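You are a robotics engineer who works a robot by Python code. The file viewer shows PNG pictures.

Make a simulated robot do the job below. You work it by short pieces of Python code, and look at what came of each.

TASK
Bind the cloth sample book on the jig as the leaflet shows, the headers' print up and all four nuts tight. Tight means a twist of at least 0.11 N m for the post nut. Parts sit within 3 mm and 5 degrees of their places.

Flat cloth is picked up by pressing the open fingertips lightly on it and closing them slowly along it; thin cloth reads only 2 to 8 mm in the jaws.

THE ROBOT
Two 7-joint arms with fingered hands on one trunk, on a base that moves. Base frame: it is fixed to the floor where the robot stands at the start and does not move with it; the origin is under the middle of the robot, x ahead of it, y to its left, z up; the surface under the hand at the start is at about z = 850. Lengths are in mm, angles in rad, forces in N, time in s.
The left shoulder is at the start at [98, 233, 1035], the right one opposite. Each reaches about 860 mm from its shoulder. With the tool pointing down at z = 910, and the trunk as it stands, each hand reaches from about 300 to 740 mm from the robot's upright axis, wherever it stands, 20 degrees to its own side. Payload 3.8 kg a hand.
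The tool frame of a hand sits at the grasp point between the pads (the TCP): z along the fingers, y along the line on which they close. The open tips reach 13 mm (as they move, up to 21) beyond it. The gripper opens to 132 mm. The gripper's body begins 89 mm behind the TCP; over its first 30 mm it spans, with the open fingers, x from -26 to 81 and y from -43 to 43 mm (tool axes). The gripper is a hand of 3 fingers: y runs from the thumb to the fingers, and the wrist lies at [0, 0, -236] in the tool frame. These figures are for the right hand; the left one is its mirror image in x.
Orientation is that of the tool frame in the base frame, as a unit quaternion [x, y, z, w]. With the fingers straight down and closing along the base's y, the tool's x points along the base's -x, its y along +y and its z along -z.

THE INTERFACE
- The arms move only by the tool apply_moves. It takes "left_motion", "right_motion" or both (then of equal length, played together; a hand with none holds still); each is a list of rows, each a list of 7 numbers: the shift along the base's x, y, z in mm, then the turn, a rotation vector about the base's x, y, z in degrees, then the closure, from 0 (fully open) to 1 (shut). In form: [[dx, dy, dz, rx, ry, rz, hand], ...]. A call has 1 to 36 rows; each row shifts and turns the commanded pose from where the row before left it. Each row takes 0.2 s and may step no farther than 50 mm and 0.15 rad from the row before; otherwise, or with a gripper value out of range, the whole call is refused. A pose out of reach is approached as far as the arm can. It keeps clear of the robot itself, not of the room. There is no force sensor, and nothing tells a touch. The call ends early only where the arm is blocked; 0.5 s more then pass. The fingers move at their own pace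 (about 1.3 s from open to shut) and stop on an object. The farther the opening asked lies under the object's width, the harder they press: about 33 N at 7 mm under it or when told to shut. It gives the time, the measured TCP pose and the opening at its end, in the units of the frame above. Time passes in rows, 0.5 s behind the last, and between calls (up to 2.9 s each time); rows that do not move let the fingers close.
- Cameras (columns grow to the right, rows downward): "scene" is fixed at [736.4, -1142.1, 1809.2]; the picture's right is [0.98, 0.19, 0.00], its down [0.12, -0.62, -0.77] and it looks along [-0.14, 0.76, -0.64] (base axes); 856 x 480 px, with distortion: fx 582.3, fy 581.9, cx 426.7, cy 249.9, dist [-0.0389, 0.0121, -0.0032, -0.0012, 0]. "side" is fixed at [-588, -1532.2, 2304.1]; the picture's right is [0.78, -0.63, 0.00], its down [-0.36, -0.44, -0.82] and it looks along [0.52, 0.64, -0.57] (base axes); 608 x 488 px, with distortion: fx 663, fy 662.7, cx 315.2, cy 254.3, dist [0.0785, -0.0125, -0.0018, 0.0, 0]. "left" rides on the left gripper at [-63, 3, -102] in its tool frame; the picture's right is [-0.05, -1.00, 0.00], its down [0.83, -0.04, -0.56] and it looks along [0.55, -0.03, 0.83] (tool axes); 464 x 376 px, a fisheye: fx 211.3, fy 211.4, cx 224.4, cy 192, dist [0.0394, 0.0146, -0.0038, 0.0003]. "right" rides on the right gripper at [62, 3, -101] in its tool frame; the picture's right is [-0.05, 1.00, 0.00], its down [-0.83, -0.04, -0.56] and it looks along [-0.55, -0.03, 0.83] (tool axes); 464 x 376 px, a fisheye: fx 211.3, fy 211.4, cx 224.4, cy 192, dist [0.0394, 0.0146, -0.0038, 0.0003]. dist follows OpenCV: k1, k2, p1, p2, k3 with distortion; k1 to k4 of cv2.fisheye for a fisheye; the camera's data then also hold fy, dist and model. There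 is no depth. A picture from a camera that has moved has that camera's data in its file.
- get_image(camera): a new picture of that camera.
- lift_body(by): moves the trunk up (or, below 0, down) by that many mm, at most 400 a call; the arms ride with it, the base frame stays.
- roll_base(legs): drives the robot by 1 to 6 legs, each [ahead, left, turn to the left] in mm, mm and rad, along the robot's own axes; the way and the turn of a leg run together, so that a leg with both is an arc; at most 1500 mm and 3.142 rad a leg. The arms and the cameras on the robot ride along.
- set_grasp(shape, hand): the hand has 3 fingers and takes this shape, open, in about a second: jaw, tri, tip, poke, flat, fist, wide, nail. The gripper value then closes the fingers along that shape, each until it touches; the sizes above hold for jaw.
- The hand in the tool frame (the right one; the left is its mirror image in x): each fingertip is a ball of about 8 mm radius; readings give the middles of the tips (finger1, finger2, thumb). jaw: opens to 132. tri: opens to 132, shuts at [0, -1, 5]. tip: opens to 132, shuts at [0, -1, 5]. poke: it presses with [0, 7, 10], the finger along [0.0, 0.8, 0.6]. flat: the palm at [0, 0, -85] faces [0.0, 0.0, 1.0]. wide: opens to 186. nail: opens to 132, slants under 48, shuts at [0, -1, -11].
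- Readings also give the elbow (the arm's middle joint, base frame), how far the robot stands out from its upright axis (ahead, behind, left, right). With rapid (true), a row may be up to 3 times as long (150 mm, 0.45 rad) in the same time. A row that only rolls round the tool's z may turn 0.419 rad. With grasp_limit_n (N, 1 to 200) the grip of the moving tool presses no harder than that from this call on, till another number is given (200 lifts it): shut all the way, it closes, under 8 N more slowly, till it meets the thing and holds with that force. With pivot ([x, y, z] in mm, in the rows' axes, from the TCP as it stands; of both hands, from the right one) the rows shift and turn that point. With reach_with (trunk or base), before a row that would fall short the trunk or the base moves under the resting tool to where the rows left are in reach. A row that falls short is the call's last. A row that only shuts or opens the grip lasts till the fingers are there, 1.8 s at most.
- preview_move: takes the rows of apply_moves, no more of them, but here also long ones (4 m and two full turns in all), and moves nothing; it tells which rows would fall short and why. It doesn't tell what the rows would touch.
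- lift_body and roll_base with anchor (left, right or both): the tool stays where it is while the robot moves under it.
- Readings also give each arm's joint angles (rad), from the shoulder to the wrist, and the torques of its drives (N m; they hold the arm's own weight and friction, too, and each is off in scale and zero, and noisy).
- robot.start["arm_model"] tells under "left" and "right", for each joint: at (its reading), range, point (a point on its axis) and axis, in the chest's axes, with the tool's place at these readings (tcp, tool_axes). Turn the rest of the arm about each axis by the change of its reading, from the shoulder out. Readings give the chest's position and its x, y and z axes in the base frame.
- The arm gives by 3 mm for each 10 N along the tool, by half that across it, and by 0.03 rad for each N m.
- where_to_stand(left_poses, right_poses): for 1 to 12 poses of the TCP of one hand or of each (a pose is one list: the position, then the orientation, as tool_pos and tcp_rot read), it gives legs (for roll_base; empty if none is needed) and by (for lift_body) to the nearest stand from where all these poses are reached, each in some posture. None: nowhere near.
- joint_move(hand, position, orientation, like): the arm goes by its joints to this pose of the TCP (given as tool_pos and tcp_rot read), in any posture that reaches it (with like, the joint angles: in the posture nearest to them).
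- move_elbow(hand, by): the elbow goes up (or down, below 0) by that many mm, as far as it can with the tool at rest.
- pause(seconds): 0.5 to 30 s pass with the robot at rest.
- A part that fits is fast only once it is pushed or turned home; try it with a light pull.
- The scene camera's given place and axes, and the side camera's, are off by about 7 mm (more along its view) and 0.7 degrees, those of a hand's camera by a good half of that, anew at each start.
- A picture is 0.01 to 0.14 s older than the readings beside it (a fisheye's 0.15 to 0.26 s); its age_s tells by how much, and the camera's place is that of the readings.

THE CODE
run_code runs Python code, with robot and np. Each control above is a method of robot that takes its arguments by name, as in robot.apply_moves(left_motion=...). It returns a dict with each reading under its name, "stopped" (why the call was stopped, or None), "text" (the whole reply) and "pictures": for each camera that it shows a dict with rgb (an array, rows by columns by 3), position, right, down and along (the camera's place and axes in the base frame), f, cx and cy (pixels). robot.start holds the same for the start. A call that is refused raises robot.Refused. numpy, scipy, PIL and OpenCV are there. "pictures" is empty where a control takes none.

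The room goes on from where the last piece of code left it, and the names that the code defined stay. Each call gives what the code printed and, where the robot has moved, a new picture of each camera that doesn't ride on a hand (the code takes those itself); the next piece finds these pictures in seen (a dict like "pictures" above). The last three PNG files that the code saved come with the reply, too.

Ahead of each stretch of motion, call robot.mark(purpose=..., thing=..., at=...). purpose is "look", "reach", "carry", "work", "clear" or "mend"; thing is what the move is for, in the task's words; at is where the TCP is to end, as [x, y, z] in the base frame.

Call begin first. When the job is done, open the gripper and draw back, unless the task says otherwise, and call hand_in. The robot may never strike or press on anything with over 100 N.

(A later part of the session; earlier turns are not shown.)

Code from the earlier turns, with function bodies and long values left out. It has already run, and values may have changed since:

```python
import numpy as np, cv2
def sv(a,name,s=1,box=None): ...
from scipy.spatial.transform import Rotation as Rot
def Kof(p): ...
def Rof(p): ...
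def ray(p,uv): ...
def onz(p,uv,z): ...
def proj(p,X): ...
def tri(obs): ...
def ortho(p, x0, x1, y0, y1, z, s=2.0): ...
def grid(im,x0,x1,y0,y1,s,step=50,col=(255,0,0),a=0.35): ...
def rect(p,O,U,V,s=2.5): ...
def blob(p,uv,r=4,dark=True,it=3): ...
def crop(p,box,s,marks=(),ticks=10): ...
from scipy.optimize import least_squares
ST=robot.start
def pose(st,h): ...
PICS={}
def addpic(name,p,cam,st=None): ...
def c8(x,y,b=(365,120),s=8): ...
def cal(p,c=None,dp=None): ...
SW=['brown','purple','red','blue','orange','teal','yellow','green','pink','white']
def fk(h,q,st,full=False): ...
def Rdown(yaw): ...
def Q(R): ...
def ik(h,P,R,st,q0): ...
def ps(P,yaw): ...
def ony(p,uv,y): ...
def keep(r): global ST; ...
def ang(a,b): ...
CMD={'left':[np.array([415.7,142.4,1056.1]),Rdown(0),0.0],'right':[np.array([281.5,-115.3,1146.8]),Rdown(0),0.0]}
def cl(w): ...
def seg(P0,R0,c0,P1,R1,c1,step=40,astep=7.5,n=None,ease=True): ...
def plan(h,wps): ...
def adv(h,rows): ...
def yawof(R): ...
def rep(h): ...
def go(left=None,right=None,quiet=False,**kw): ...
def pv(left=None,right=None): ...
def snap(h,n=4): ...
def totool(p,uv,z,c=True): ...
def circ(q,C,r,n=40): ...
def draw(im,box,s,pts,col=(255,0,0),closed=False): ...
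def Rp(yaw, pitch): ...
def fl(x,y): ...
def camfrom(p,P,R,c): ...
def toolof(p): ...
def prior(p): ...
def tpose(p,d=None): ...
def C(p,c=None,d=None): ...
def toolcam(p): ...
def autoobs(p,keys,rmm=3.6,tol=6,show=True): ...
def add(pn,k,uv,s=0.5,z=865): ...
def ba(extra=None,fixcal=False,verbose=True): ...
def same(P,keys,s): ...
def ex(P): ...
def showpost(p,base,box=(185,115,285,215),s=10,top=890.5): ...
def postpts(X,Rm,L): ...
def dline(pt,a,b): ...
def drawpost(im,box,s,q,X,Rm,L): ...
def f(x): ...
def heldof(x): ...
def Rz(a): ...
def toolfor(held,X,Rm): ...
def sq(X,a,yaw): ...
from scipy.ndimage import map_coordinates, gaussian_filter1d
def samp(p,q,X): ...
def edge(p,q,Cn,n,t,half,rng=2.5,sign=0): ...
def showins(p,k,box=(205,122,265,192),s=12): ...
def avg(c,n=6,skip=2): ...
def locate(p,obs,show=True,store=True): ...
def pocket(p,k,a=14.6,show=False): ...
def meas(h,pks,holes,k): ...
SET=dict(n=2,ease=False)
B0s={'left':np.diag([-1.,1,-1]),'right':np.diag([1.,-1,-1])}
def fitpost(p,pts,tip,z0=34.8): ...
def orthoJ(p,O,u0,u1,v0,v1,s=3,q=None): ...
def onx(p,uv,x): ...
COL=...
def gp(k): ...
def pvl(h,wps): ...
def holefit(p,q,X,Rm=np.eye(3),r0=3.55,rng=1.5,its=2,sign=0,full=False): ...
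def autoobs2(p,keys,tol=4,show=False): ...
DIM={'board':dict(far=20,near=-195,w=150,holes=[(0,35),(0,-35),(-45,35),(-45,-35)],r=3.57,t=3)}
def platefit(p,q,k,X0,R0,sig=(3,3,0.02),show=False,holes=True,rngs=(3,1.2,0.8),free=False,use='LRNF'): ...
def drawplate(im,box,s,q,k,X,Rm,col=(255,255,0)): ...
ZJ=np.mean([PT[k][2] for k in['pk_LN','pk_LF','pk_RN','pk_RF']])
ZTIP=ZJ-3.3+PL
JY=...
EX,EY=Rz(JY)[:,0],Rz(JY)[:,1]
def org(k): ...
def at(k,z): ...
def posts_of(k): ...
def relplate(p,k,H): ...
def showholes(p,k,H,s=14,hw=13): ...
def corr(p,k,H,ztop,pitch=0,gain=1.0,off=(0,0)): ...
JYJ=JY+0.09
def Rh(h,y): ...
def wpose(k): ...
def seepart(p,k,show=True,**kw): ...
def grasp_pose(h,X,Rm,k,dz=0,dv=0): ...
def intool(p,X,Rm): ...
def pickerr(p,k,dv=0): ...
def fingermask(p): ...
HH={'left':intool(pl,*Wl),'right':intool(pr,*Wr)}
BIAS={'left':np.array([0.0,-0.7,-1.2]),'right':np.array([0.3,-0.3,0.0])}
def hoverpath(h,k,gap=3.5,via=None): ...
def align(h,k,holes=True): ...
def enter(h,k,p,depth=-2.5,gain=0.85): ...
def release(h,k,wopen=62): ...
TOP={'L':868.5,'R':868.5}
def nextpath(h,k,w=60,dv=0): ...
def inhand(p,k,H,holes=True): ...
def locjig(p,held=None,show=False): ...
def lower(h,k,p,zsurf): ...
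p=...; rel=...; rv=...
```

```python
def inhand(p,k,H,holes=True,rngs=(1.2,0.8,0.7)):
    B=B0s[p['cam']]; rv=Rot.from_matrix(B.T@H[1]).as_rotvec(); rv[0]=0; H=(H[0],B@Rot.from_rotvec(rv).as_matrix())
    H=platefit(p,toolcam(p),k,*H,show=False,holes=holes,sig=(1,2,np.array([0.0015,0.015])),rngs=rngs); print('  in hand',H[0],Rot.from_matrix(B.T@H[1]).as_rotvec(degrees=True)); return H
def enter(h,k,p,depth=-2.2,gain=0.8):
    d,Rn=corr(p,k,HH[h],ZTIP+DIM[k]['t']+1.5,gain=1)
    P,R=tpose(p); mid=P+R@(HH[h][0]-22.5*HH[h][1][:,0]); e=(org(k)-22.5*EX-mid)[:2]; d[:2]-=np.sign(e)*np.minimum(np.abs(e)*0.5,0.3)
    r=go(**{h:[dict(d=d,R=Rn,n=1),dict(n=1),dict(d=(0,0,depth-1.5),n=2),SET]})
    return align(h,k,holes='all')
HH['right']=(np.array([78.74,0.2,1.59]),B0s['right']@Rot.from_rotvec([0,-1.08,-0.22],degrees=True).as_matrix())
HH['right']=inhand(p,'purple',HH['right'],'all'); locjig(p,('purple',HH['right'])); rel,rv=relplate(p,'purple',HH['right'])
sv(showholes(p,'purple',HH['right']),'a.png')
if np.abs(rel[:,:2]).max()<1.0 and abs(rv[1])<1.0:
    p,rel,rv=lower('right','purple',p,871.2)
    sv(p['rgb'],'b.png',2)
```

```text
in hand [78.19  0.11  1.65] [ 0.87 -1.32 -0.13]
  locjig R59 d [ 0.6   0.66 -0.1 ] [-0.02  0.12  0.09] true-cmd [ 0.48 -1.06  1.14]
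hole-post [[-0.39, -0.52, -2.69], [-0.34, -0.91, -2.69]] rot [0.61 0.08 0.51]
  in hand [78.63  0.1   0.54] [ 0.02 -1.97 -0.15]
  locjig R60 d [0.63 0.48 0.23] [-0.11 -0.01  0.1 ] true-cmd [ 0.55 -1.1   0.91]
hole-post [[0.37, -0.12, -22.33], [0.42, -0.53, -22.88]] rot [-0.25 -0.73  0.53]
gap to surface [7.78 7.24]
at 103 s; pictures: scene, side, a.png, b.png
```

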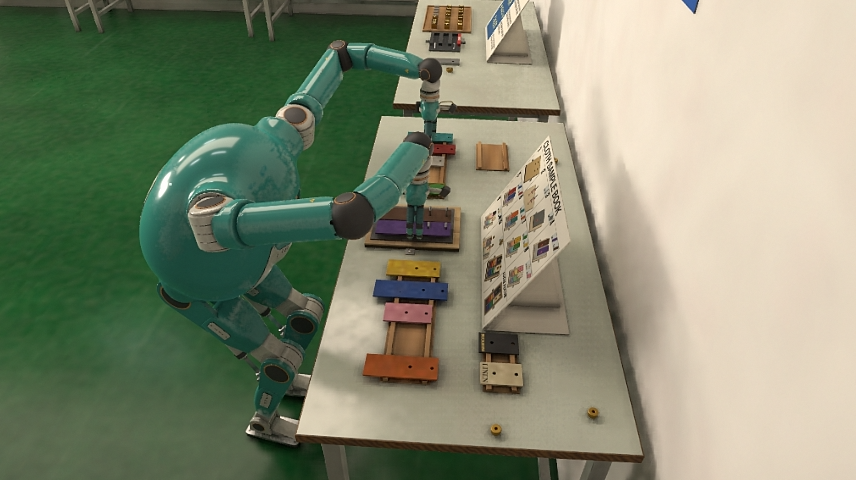

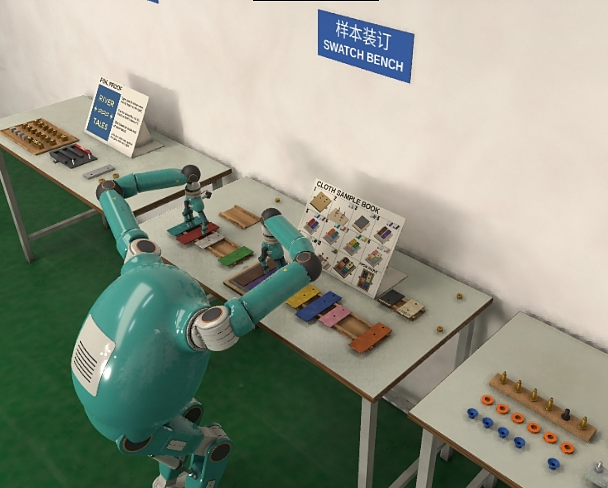

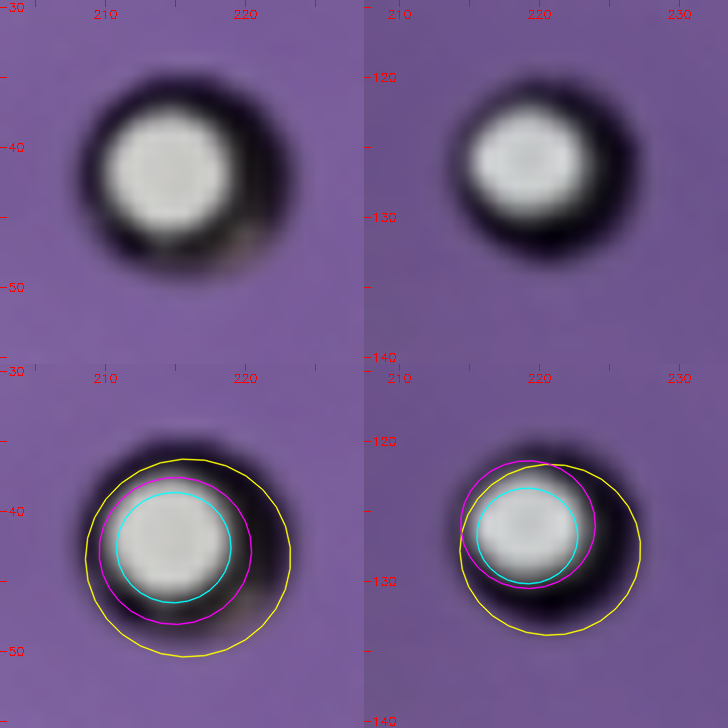

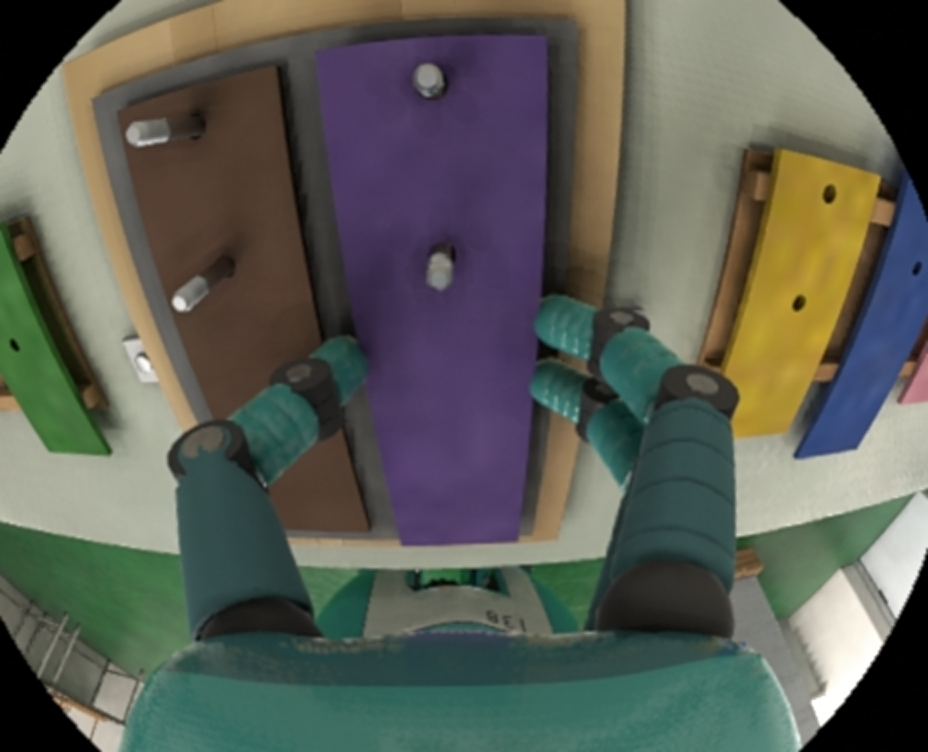

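```python
release('right','purple')
p=snap('right',4); locjig(p,('purple',HH['right'])); Xw,Rw=platefit(p,C(p),'purple',at('purple',871),Rz(JY),show=True,holes=False,sig=(1,2,np.array([0.002,0.02]))); print(Xw); sv(p['rgb'],'b.png',2)
robot.mark(purpose='reach',thing='blue swatch',at=(gp('blue')[0]+[0,0,3]).tolist())
r=go(right=nextpath('right','blue'))
pl=snap('left',4); pr=snap('right',4)
dl,yl,Wl=pickerr(pl,'red'); dr,yr,Wr=pickerr(pr,'blue')
sv(np.hstack([pl['rgb'],pr['rgb']]),'a.png',1.6)
```

```text
locjig R61 d [0.68 0.62 0.3 ] [-0.14  0.02  0.15] true-cmd [ 0.6  -1.24  1.32]
purple d [0.73 0.81 1.44] [-0.02 -0.12  1.01] dims [-0.22  0.09  0.05  0.  ] n [126, 25, 25, 0] med res px [0.09, 0.09, 0.11, None]
[562.38  54.42 872.44]
right t 106.1 pos [ 517.9 -173.   887.9] err [-0.97 -0.42  0.69] rot err [ 0.01 -0.11 -0.2 ] yaw -173.0 w 60.5 tips [[12.5, 37.6, 5.5], [-11.8, 38.1, 5.4], [-0.2, -40.4, 4.3]] q [2.192, 1.215, -1.381, 1.794, 1.819, -1.59, 2.519] tau [14.37, 2.15, 5.99, -1.48, -0.04, -0.15, 0.09] stop None
red d [0.43 0.16 0.01] [-0.07 -0.08 -0.11] dims [-0.07  0.09  0.34  0.08] n [112, 25, 25, 72] med res px [0.1, 0.15, 0.11, 0.08]
left red to go [  0.8    0.23 -19.54] yaw 0.03
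blue d [0.17 0.7  0.66] [-0.14 -0.13 -0.07] dims [-0.09 -0.01  0.13  0.02] n [112, 25, 25, 72] med res px [0.09, 0.12, 0.11, 0.07]
right blue to go [  0.55   0.74 -18.11] yaw 0.11
at 106 s; pictures: scene, side, b.png, a.png
```

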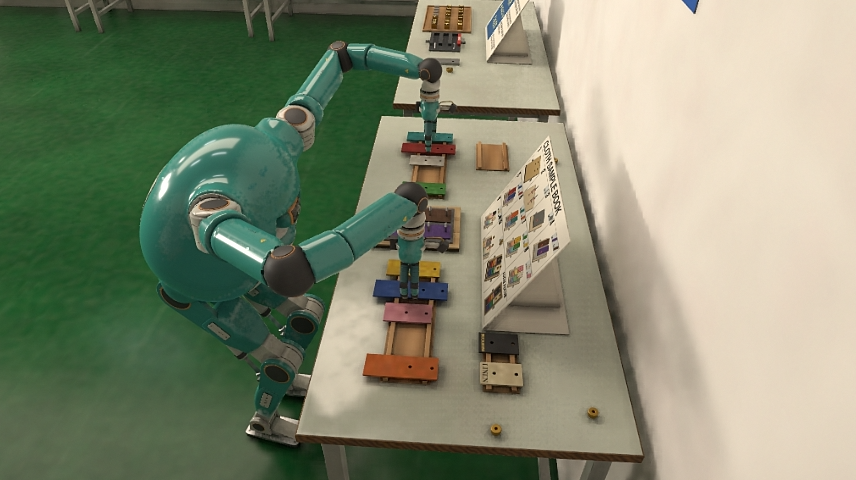

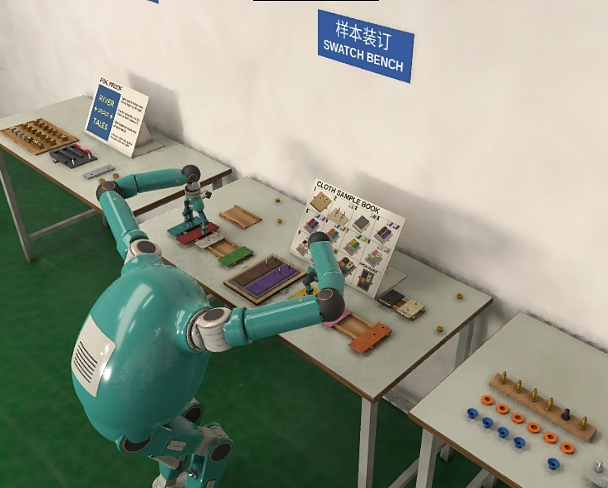

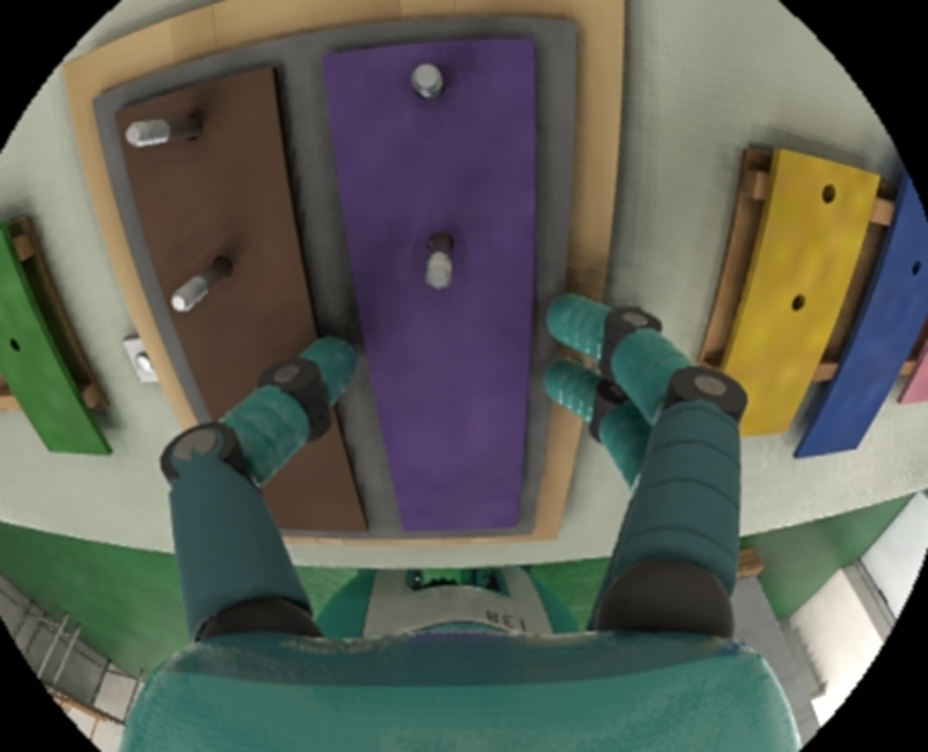

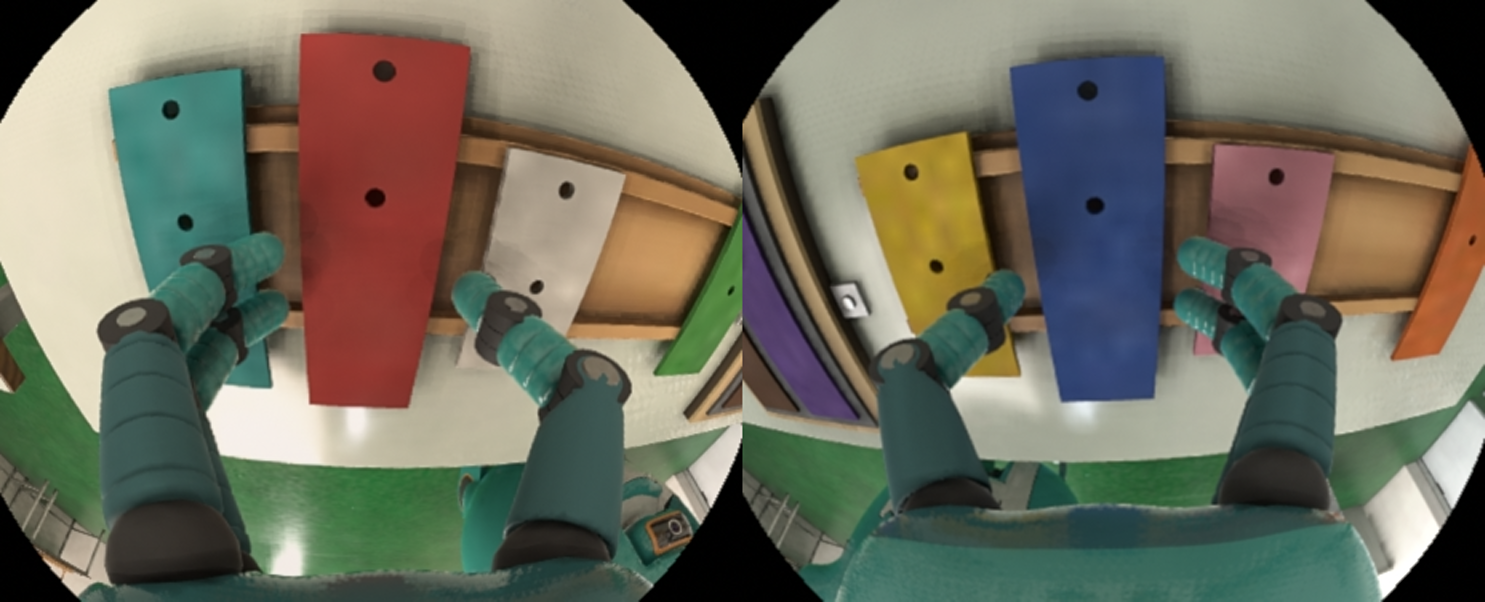

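```python
def shrink(e): return e-np.sign(e)*np.minimum(np.abs(e)*0.4,0.4)
def pick(jobs,w=49):
    kw={}; kc={}; kl={}
    for h,(k,p,d,dy,W) in jobs.items():
        dd=np.r_[shrink(d[:2]),d[2]]
        kw[h]=[dict(d=[dd[0],dd[1],-5],turn=dy*0.5,n=1),dict(d=(0,0,dd[2]+5),n=3,ease=False),dict(n=1)]
        kc[h]=[dict(c=cl(w),n=1),dict(n=1)]
        P,R=tpose(p); HH[h]=(R.T@(W[0]-P-d),R.T@W[1])
    go(**kw,quiet=True); go(**kc,grasp_limit_n=10,quiet=True)
    for h,(k,p,d,dy,W) in jobs.items():
        pp=snap(h,3); HH[h]=inhand(pp,k,HH[h],'all',rngs=(2.5,1.2,0.7)); print(h,'width',ST[h+'_grip_width'],ST[h+'_fingertips'])
LIFT=[dict(d=(0,0,10),n=2),dict(d=(0,0,20),n=1)]
def hoverpath(h,k,gap=3.5,lift=False):
    P,R=toolfor(HH[h],at(k,ZTIP+DIM[k]['t']+gap),Rz(JY)); P=P-BIAS[h]; P0=CMD[h][0]+([0,0,30] if lift else 0)
    u=(P0-P)*[1,1,0]; u/=np.linalg.norm(u)
    return (LIFT if lift else [])+[dict(P=P0-u*25+[0,0,P[2]+16-P0[2]],n=1),dict(P=P+u*14+[0,0,11],R=R,ease=False,step=42),dict(P=P,n=2),SET]
def align(h,k,holes=True,rngs=(1.5,0.8,0.7)):
    p=snap(h,4); HH[h]=inhand(p,k,HH[h],holes,rngs); locjig(p,(k,HH[h])); rel,rv=relplate(p,k,HH[h]); return p,rel,rv
pick({'left':('red',pl,dl,yl,Wl),'right':('blue',pr,dr,yr,Wr)})
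robot.mark(purpose='carry',thing='red swatch',at=(at('red',885)-72*EX).tolist())
r=go(left=hoverpath('left','red',lift=True),right=LIFT)
p,rel,rv=align('left','red',rngs=(2.5,1.2,0.7))
sv(showholes(p,'red',HH['left']),'a.png'); sv(p['rgb'],'b.png',2)
```

```text
in hand [-71.71   0.     2.3 ] [-0.68 -0.11 -0.  ]
left width 51.1 [[-11.9, 34.4, 5.0], [11.7, 34.2, 5.1], [0.2, -34.1, 3.8]]
  in hand [71.57 -0.27  2.81] [0.04 0.05 0.06]
right width 51.6 [[11.3, 34.4, 5.4], [-12.4, 34.0, 5.9], [0.1, -34.8, 3.9]]
left t 111.6 pos [481.4 113.2 911.7] err [-0.43 -1.65 -0.05] rot err [-0.09 -0.16  0.21] yaw 7.3 w 51.0 tips [[-11.9, 34.4, 5.0], [11.7, 34.2, 5.1], [0.2, -34.1, 3.8]] q [2.154, 1.075, -1.199, 1.861, -1.326, 1.716, -0.145] tau [10.27, 5.59, 3.44, -1.47, -0.01, -0.09, -0.04] stop None
right t 111.6 pos [ 520.5 -172.3  898.8] err [ 1.3  -0.17 -0.3 ] rot err [ 0.01 -0.11 -0.26] yaw -173.0 w 51.5 tips [[11.3, 34.4, 5.4], [-12.4, 34.0, 5.9], [0.1, -34.8, 3.9]] q [2.199, 1.206, -1.361, 1.775, 1.827, -1.618, 2.513] tau [14.15, 3.01, 6.18, -1.38, -0.03, -0.03, 0.04] stop None
  in hand [-71.82  -0.17   2.29] [-0.99 -0.19  0.02]
  locjig L66 d [-0.93  0.48 -0.74] [-0.08 -0.01  0.03] true-cmd [-0.64 -0.38 -0.27]
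hole-post [[-0.52, 0.37, 4.56], [-0.5, 0.2, 4.42]] rot [-0.45 -0.24  0.22]
at 112 s; pictures: scene, side, a.png, b.png
```

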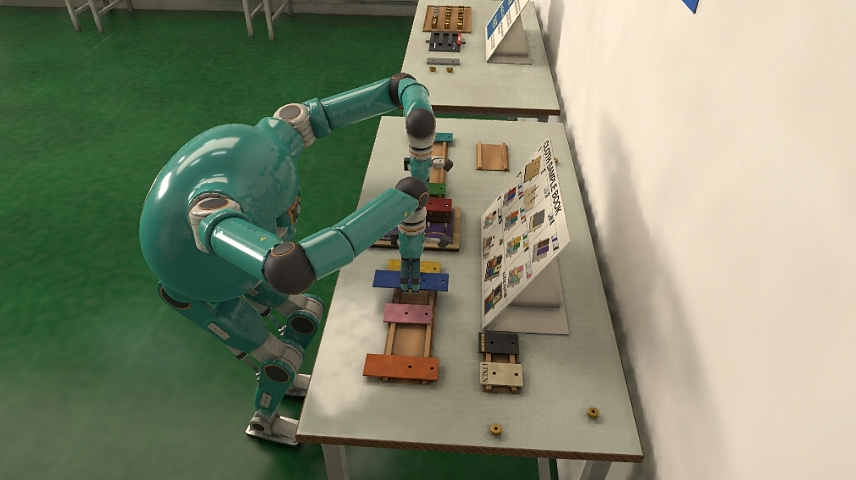

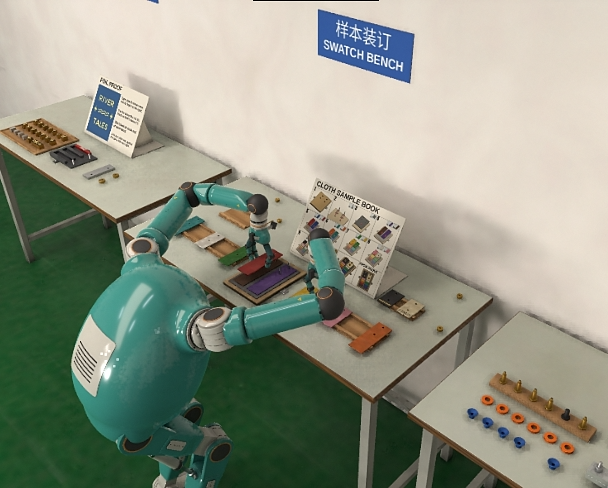

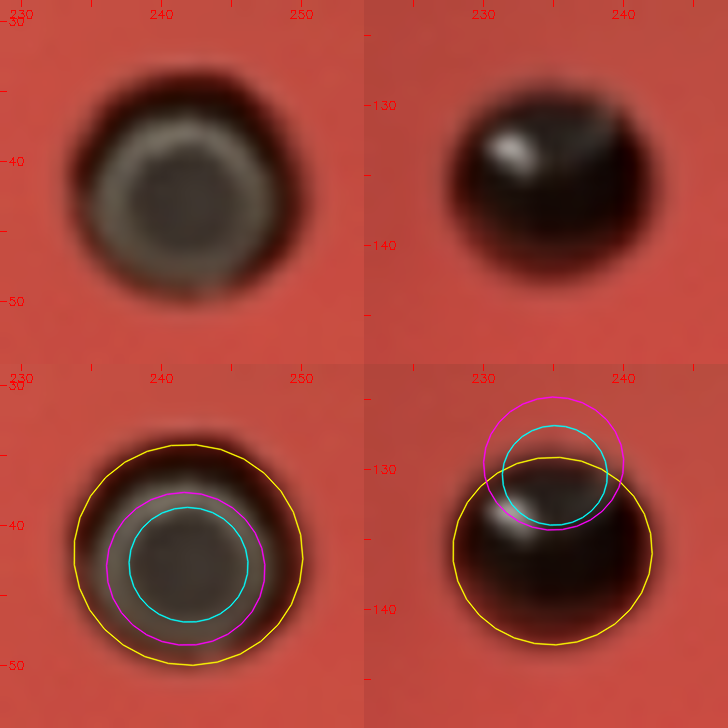

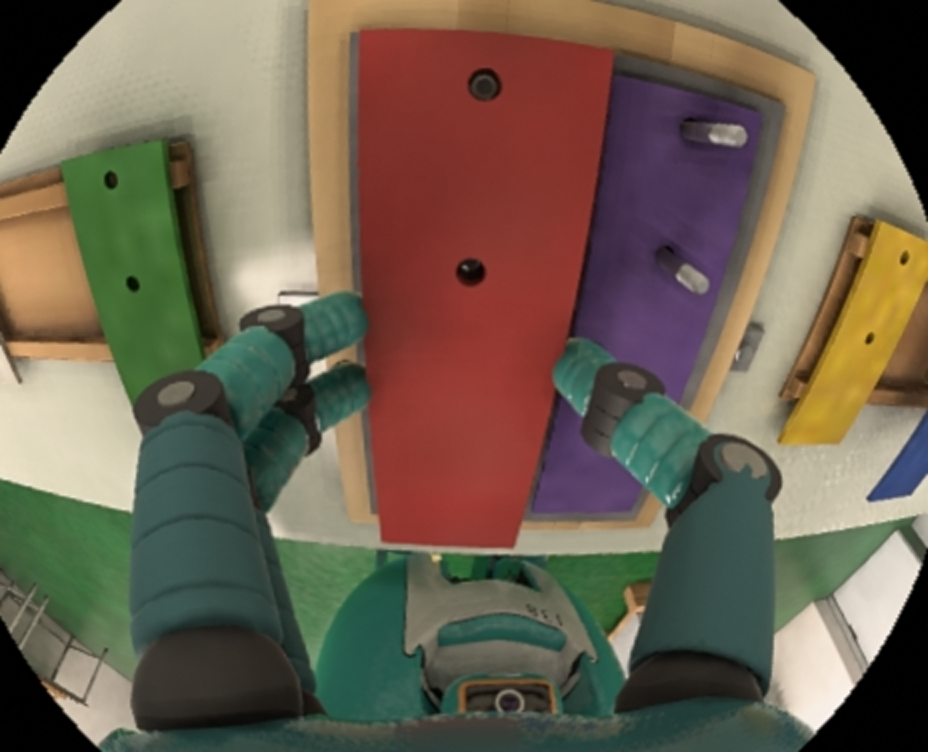

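```python
def enter(h,k,p,depth=-2.2):
    P,R=tpose(p); H=HH[h]; Rm=R@H[1]; rv=Rot.from_matrix(Rz(JY)@Rm.T).as_rotvec(degrees=True)@Rz(JY)
    rv[0]=0; rv[1]=rv[1] if abs(rv[1])>0.6 else 0; rv[2]=rv[2]*0.7 if abs(rv[2])>0.35 else 0
    T=Rot.from_rotvec(Rz(JY)@rv,degrees=True).as_matrix()
    arm=R@(H[0]-22.5*H[1][:,0]); mid=P+arm; e=np.r_[(org(k)-22.5*EX)[:2],ZTIP+DIM[k]['t']+1.5]-mid; e[:2]=shrink(e[:2])
    d=e+arm-T@arm
    go(**{h:[dict(d=d,R=T@CMD[h][1],n=1),dict(n=1),dict(d=(0,0,depth-1.5),n=2),SET]},quiet=True)
    return align(h,k,holes=True,rngs=(1.0,0.7))
def place(h,k,p,zsurf,wopen=62):
    p,rel,rv=enter(h,k,p); sv(showholes(p,k,HH[h]),'a.png')
    if not(np.abs(rel[:,:2]).max()<1.1 and abs(rv[1])<1.2 and rel[:,2].max()<-0.5): print('CHECK'); return False,p
    p,rel,rv=lower(h,k,p,zsurf)
    if abs(rv[1])>2.5: print('CHECK2'); sv(p['rgb'],'b.png',2); return False,p
    release(h,k,wopen)
    p=snap(h,4); locjig(p,(k,HH[h])); Xw,Rw=platefit(p,C(p),k,at(k,TOP[COL[k]]+3.3),Rz(JY),show=True,holes=False,sig=(1,2,np.array([0.002,0.02]))); print('placed top',Xw[2],Xw[2]+Rw[2,0]*DIM[k]['near']); sv(p['rgb'],'b.png',1.5)
    TOP[COL[k]]+=3.3
    return True,p
TOP={'L':871.6,'R':871.6}
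ok,p=place('left','red',p,871.8)
if ok:
    robot.mark(purpose='carry',thing='blue swatch',at=(at('blue',888)-72*EX).tolist())
    r=go(left=nextpath('left','teal',w=66),right=[dict(n=4,ease=False)]+hoverpath('right','blue'))
    p,rel,rv=align('right','blue',rngs=(2.5,1.2,0.7))
    sv(showholes(p,'blue',HH['right']),'c.png')
```

```text
in hand [-71.58   0.02  -1.35] [-0.76 -0.37  0.  ]
  locjig L67 d [ 0.44  0.08 -0.22] [-0.1  -0.02  0.  ] true-cmd [-0.37 -0.11 -0.91]
hole-post [[-0.18, 0.52, 0.88], [-0.16, 0.41, 0.59]] rot [-0.24 -0.4   0.15]
CHECK
at 113 s; pictures: scene, side, a.png
```

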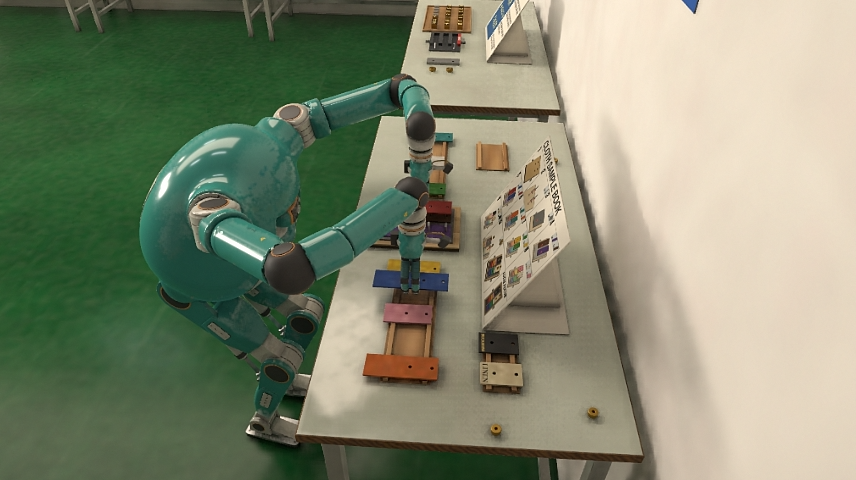

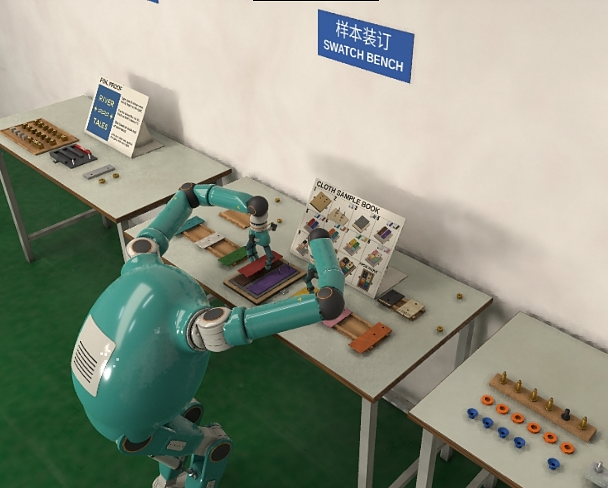

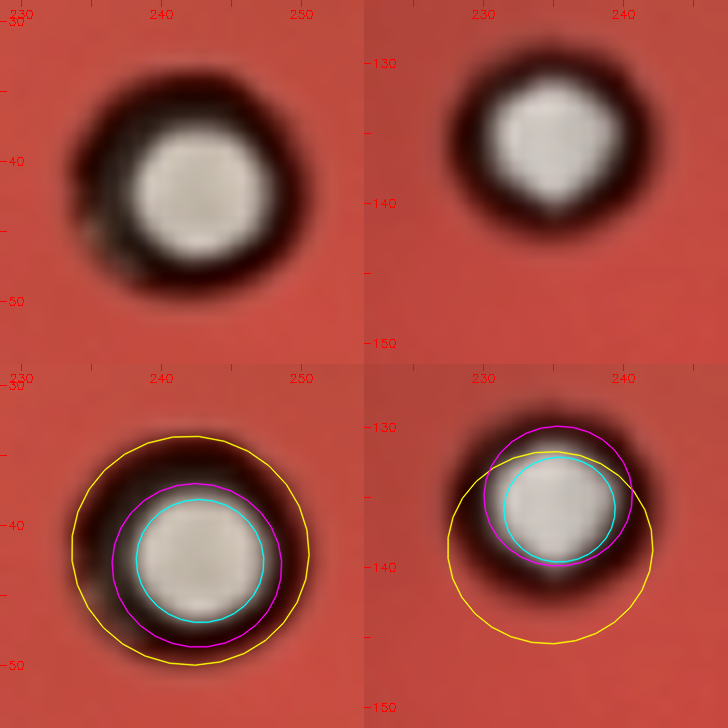

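```python
import inspect
def platefit(p,q,k,X0,R0,sig=(3,3,0.02),show=False,holes=True,rngs=(3,1.2,0.8),free=False,use='LRNF'):
    D=DIM[k]; X=np.array(X0,float); Rm=R0.copy(); msk=fingermask(p) if 'tips' in p else np.zeros(p['rgb'].shape[:2],np.uint8); H,W=msk.shape; o=np.array(q['position'],float); ex_=np.zeros(4)
    for rng in rngs:
        cam=(o-X)@Rm; M=[];N=[];T=[]
        for u in np.arange(D['near']+4,D['far']-3,3.):
            for sg,tag in((1,'L'),(-1,'R')):
                if sg*cam[1]<D['w']/2+3 and tag in use: M.append((u,sg*D['w']/2));N.append((0,sg));T.append(0)
        for v in np.arange(-D['w']/2+4,D['w']/2-3,2.):
            if cam[0]<D['far']+6 and 'F' in use: M.append((D['far'],v));N.append((1,0));T.append(1)
            if cam[0]>D['near']-3 and 'N' in use: M.append((D['near'],v));N.append((-1,0));T.append(2)
        if holes:
            for h in D['holes']:
                sh=(cam[:2]-np.array(h))/cam[2]*D['t']
                for a in np.arange(0,360,10)*np.pi/180:
                    n=np.array([np.cos(a),np.sin(a)])
                    if holes=='all' or n@sh>-0.25: M.append(np.array(h)+D['r']*n);N.append(-n);T.append(3)
        M=np.c_[np.array(M),np.zeros(len(M))];N=np.c_[np.array(N),np.zeros(len(N))];T=np.array(T)
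        Pw=X+M@Rm.T; Nw=N@Rm.T; Tw=np.cross(Nw,Rm[:,2]); uv=proj(q,Pw)
        ok=(uv[:,0]>4)&(uv[:,0]<W-5)&(uv[:,1]>4)&(uv[:,1]<H-5); ok[ok]&=msk[uv[ok,1].round().astype(int),uv[ok,0].round().astype(int)]==0
        M,N,T,Pw,Nw,Tw,uv=[a[ok] for a in(M,N,T,Pw,Nw,Tw,uv)]
        sc=np.linalg.norm(proj(q,Pw+Nw*0.5)-proj(q,Pw-Nw*0.5),axis=1)
        s=np.arange(-8,8.01,0.1); al=np.where(T==3,0.25,1.0)
        I=np.mean([samp(p,q,Pw[:,None,:]+(s[None,:]/sc[:,None])[:,:,None]*Nw[:,None,:]+(a*al)[:,None,None]*Tw[:,None,:]) for a in(-1,0,1)],0)
        g=np.linalg.norm(gaussian_filter1d(I,4,axis=1,order=1,mode='nearest'),axis=2)
        off=[];st=[]
        for gi,c,tt in zip(g,sc,T):
            lim=min(max(min(rng,2.2 if tt==3 else 9)*c,1.5),7); gm=gi*(np.abs(s)<=lim)
            pk=np.where((gi[1:-1]>=gi[:-2])&(gi[1:-1]>gi[2:])&(gm[1:-1]>max(0.6,(0.3 if k!='jig' else 0.8)*gm.max())))[0]+1
            if len(pk)==0: off.append(0); st.append(0); continue
            i=pk[0]; w=np.clip(gi-0.7*gi[i],0,None); lo=i;hi=i
            while lo>0 and w[lo]>0 and i-lo<12 and gi[lo-1]<=gi[lo]: lo-=1
            while hi<len(s)-1 and w[hi]>0 and hi-i<12 and gi[hi+1]<=gi[hi]: hi+=1
            off.append((w[lo:hi+1]*s[lo:hi+1]).sum()/max(w[lo:hi+1].sum(),1e-9)/c); st.append(gi[i]*10)
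        off=np.array(off); st=np.array(st); ok=st>5
        Ob=Pw+off[:,None]*Nw; dirs=Ob-o
        def f(x):
            Rn=Rot.from_rotvec(x[3:6]).as_matrix()@R0; Xn=np.array(X0)+x[:3]
            t=((Xn-o)@Rn[:,2])/(dirs@Rn[:,2]); Lc=(o+dirs*t[:,None]-Xn)@Rn
            e=x[6:10]
            return np.r_[((((Lc-M)*N).sum(1)-e[T])*sc/0.25)[ok],np.repeat(np.r_[x[:2]/sig[0],x[2]/sig[1],x[3:5]/sig[2],x[5]/0.1,e/(np.array([5,5,5,1]) if free else np.array([0.1,0.2,0.25,0.1]))]/3,9)]
        so=least_squares(f,np.r_[X-X0,Rot.from_matrix(Rm@R0.T).as_rotvec(),ex_],loss='cauchy',f_scale=1.5,x_scale=[1,1,1,.01,.01,.01,1,1,1,1])
        X=np.array(X0)+so.x[:3]; Rm=Rot.from_rotvec(so.x[3:6]).as_matrix()@R0; ex_=so.x[6:]
    res=so.fun[:ok.sum()]*0.25
    if show: print(k,'d',so.x[:3],np.degrees(so.x[3:6]),'dims',ex_,'n',[int((T[ok]==i).sum()) for i in range(4)],'med res px',[round(float(np.median(np.abs(res[T[ok]==i]))),2) if (T[ok]==i).any() else None for i in range(4)])
    p['edgepts']=proj(q,Ob[ok])
    return X,Rm
def inhand(p,k,H,holes='all',rngs=(1.2,0.8,0.7)):
    B=B0s[p['cam']]; rv=Rot.from_matrix(B.T@H[1]).as_rotvec(); rv[0]=0; H=(H[0],B@Rot.from_rotvec(rv).as_matrix())
    H=platefit(p,toolcam(p),k,*H,show=False,holes='all' if holes else False,sig=(1,1.5,np.array([0.0015,0.015])),rngs=rngs); print('  in hand',H[0],Rot.from_matrix(B.T@H[1]).as_rotvec(degrees=True)); return H
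H=(np.array([-71.82,-0.17,2.29]),B0s['left']@Rot.from_rotvec([0,-0.19,0.02],degrees=True).as_matrix())
H=inhand(PICS['L66'],'red',H); H=inhand(p,'red',H); HH['left']=H; locjig(p,('red',H)); rel,rv=relplate(p,'red',H)
Hp=(np.array([78.74,0.2,1.59]),B0s['right']@Rot.from_rotvec([0,-1.08,-0.22],degrees=True).as_matrix())
inhand(PICS['R58'],'purple',Hp); inhand(PICS['R59'],'purple',Hp); inhand(PICS['R60'],'purple',Hp,False)
sv(showholes(p,'red',H),'a.png')
```

```text
in hand [-71.86  -0.2    2.35] [-0.45 -0.19  0.04]
  in hand [-71.96  -0.23   2.12] [-0.38 -0.24  0.01]
  locjig L67 d [ 0.44  0.06 -0.19] [-0.1  -0.02 -0.  ] true-cmd [-0.37 -0.12 -0.89]
hole-post [[0.21, 0.36, -2.56], [0.23, 0.24, -2.75]] rot [ 0.12 -0.23  0.16]
  in hand [78.76  0.18  1.68] [ 0.07 -1.09 -0.22]
  in hand [78.82 -0.02  1.66] [ 0.01 -1.28 -0.13]
  in hand [78.65  0.1   0.56] [ 0.02 -1.96 -0.15]
at 113 s; pictures: a.png
```

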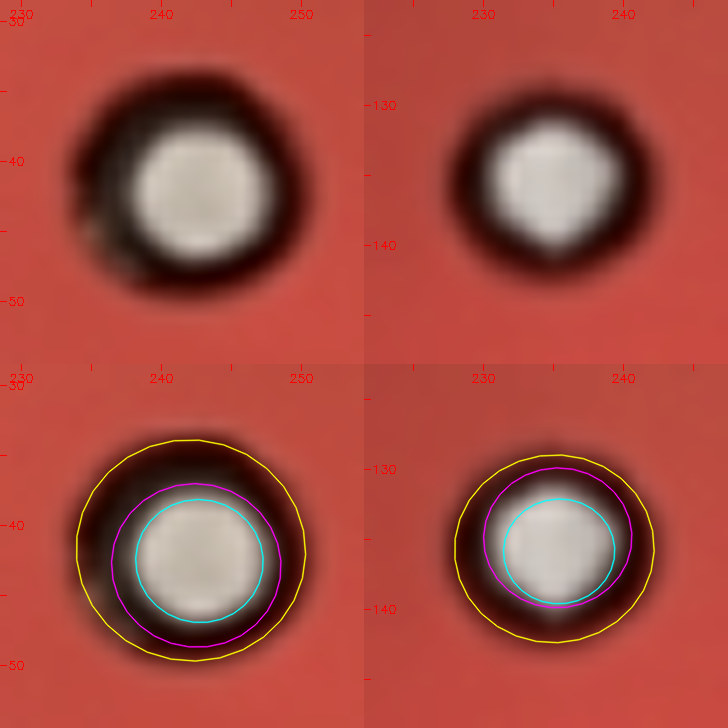

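```python
def finish(h,k,p,zsurf,wopen=62):
    p,rel,rv=lower(h,k,p,zsurf)
    if abs(rv[1])>2.5: print('CHECK2'); sv(p['rgb'],'b.png',2); return False,p
    release(h,k,wopen)
    p=snap(h,4); locjig(p,(k,HH[h])); Xw,Rw=platefit(p,C(p),k,at(k,TOP[COL[k]]+3.3),Rz(JY),show=True,holes=False,sig=(1,2,np.array([0.002,0.02])),rngs=(2,1,0.7)); print('placed top',Xw[2],Xw[2]+Rw[2,0]*DIM[k]['near']); sv(p['rgb'],'b.png',1.5)
    TOP[COL[k]]+=3.3
    return True,p
def place(h,k,p,zsurf,wopen=62):
    p,rel,rv=enter(h,k,p); sv(showholes(p,k,HH[h]),'a.png')
    if not(np.abs(rel[:,:2]).max()<1.1 and abs(rv[1])<1.2 and rel[:,2].max()<-0.5): print('CHECK'); return False,p
    return finish(h,k,p,zsurf,wopen)
ok,p=finish('left','red',p,871.8)
if ok:
    robot.mark(purpose='carry',thing='blue swatch',at=(at('blue',888)-72*EX).tolist())
    r=go(left=nextpath('left','teal',w=66),right=[dict(n=4,ease=False)]+hoverpath('right','blue'))
    p,rel,rv=align('right','blue',rngs=(2.5,1.2,0.7))
    sv(showholes(p,'blue',HH['right']),'c.png')
```

```text
in hand [-71.81  -0.24   1.67] [-0.11 -0.46 -0.02]
  locjig L68 d [-1.07  0.25 -0.96] [-0.06 -0.01 -0.08] true-cmd [-0.03  0.25 -0.4 ]
hole-post [[0.31, 0.56, -20.39], [0.33, 0.47, -20.76]] rot [ 0.43 -0.42  0.11]
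gap to surface [9.13 8.76]
  locjig L69 d [-1.15  0.3  -1.02] [-0.1  -0.03 -0.07] true-cmd [-0.06  0.28 -0.37]
red d [0.4  0.43 1.4 ] [-0.03 -0.14  0.04] dims [-0.14  0.1   0.13  0.  ] n [112, 25, 25, 0] med res px [0.06, 0.06, 0.1, None]
placed top 876.2973177884281 875.9211476721696
left t 119.3 pos [423.9 557.8 887.8] err [-0.58 -0.66 -0.65] rot err [0.11 0.01 0.03] yaw 7.2 w 65.6 tips [[-12.1, 41.0, 5.0], [12.2, 41.8, 6.1], [-0.1, -41.9, 3.6]] q [1.751, 2.035, -1.248, 1.621, -1.258, 1.545, -1.403] tau [4.28, 8.02, 4.01, -2.08, -0.12, -0.08, 0.07] stop None
right t 119.3 pos [490.   42.3 909.9] err [-0.35 -2.54 -0.96] rot err [ 0.04 -0.06 -0.07] yaw -173.0 w 51.6 tips [[12.4, 32.9, 5.3], [-11.9, 32.9, 4.5], [0.1, -34.8, 3.9]] q [2.347, 0.642, -1.368, 1.513, 1.852, -1.611, 2.838] tau [16.38, 4.18, 6.02, -1.66, -0.02, -0.07, 0.04] stop None
  in hand [71.75 -0.59  3.7 ] [0.12 0.79 0.07]
  locjig R70 d [-0.5   0.29  0.25] [0.04 0.08 0.12] true-cmd [-0.15 -1.06 -0.95]
hole-post [[-0.36, -0.33, 1.69], [-0.35, -0.39, 2.26]] rot [0.06 0.74 0.07]
at 119 s; pictures: scene, side, b.png, c.png
```

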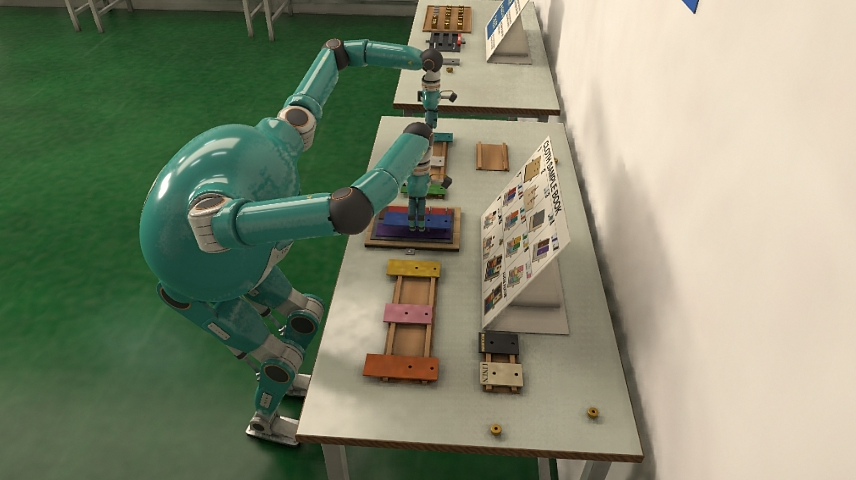

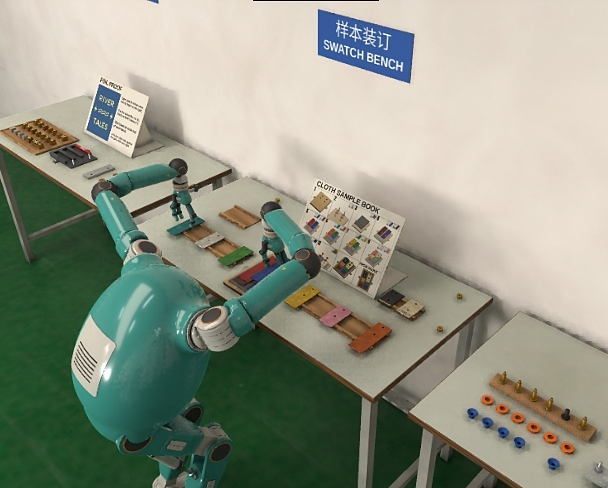

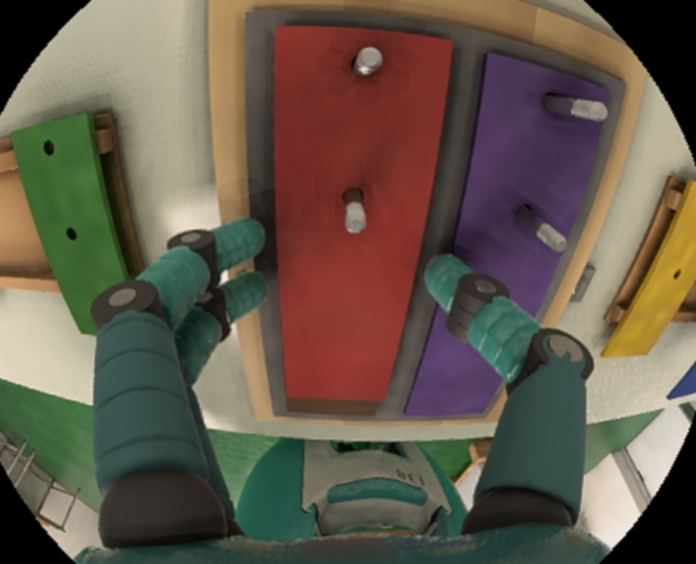

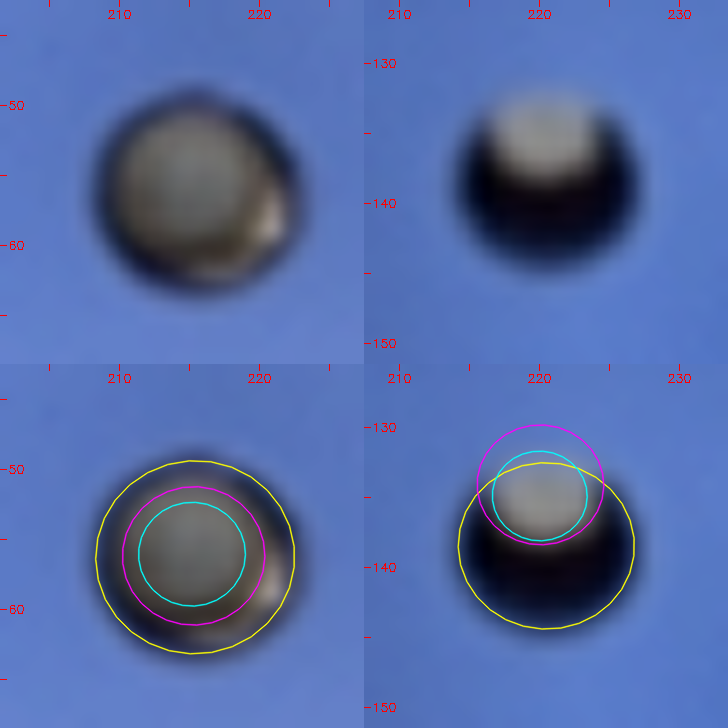

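```python
for k in SW: DIM[k]['t']=3.9
TOP={'L':876.1,'R':872.3}
def finish(h,k,p,zsurf,wopen=62):
    p,rel,rv=lower(h,k,p,zsurf)
    if abs(rv[1])>2.5: print('CHECK2'); sv(p['rgb'],'b.png',2); return False,p
    release(h,k,wopen)
    p=snap(h,4); locjig(p,(k,HH[h])); Xw,Rw=platefit(p,C(p),k,at(k,TOP[COL[k]]+DIM[k]['t']),Rz(JY),show=True,holes=False,sig=(1,2,np.array([0.002,0.02])),rngs=(2,1,0.7)); print('placed top',Xw[2],Xw[2]+Rw[2,0]*DIM[k]['near']); sv(p['rgb'],'b.png',1.5)
    TOP[COL[k]]+=DIM[k]['t']
    return abs(Xw[2]-TOP[COL[k]])<2,p
ok,p=place('right','blue',p,TOP['L'])
if ok:
    robot.mark(purpose='reach',thing='orange swatch',at=(gp('orange')[0]+[0,0,3]).tolist())
    r=go(right=nextpath('right','orange',w=66))
    pl=snap('left',4); pr=snap('right',4)
    dl,yl,Wl=pickerr(pl,'teal'); dr,yr,Wr=pickerr(pr,'orange')
    sv(np.hstack([pl['rgb'],pr['rgb']]),'c.png',1.6)
```

```text
in hand [71.63 -0.55  4.11] [0.21 0.86 0.02]
  locjig R71 d [-0.02  0.48 -0.19] [0.02 0.06 0.01] true-cmd [ 0.67 -0.56  0.61]
hole-post [[0.54, 0.34, -1.37], [0.54, 0.32, -1.12]] rot [0.21 0.35 0.03]
  in hand [71.51 -0.61  2.76] [0.01 0.61 0.06]
  locjig R72 d [ 1.09 -0.   -0.66] [-0.08  0.01  0.16] true-cmd [ 0.7  -1.17  0.46]
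hole-post [[0.16, -0.33, -17.71], [0.17, -0.43, -17.68]] rot [-0.03  0.03  0.13]
gap to surface [7.51 7.53]
  locjig R73 d [ 0.96 -0.04 -0.68] [-0.06  0.03  0.19] true-cmd [ 0.46 -1.27  0.66]
blue d [0.06 0.21 0.12] [0.   0.   0.31] dims [-0.12  0.07  0.1   0.  ] n [112, 25, 25, 0] med res px [0.07, 0.11, 0.09, None]
placed top 876.3199309914863 876.3230218664179
right t 126.6 pos [ 545.1 -401.6  886.9] err [-0.45 -2.25 -0.31] rot err [ 0.13 -0.22 -0.15] yaw -172.9 w 64.6 tips [[12.4, 40.1, 5.1], [-11.7, 39.5, 5.8], [-0.3, -42.5, 3.6]] q [2.047, 1.578, -1.374, 1.543, 1.792, -1.614, 1.885] tau [11.82, 3.43, 6.11, -0.85, -0.11, -0.04, 0.1] stop None
teal d [-0.84  1.65 -0.17] [-0.06 -0.03  0.25] dims [-0.03 -0.01  0.2  -0.03] n [95, 25, 25, 72] med res px [0.11, 0.07, 0.13, 0.09]
left teal to go [ -0.58   1.19 -19.04] yaw 0.26
orange d [ 0.07 -1.34  0.46] [-0.04 -0.09 -0.71] dims [-0.06  0.01  0.36  0.02] n [96, 25, 25, 72] med res px [0.13, 0.06, 0.07, 0.05]
right orange to go [  0.56   1.28 -17.92] yaw -0.52
at 127 s; pictures: scene, side, a.png, b.png, c.png
```

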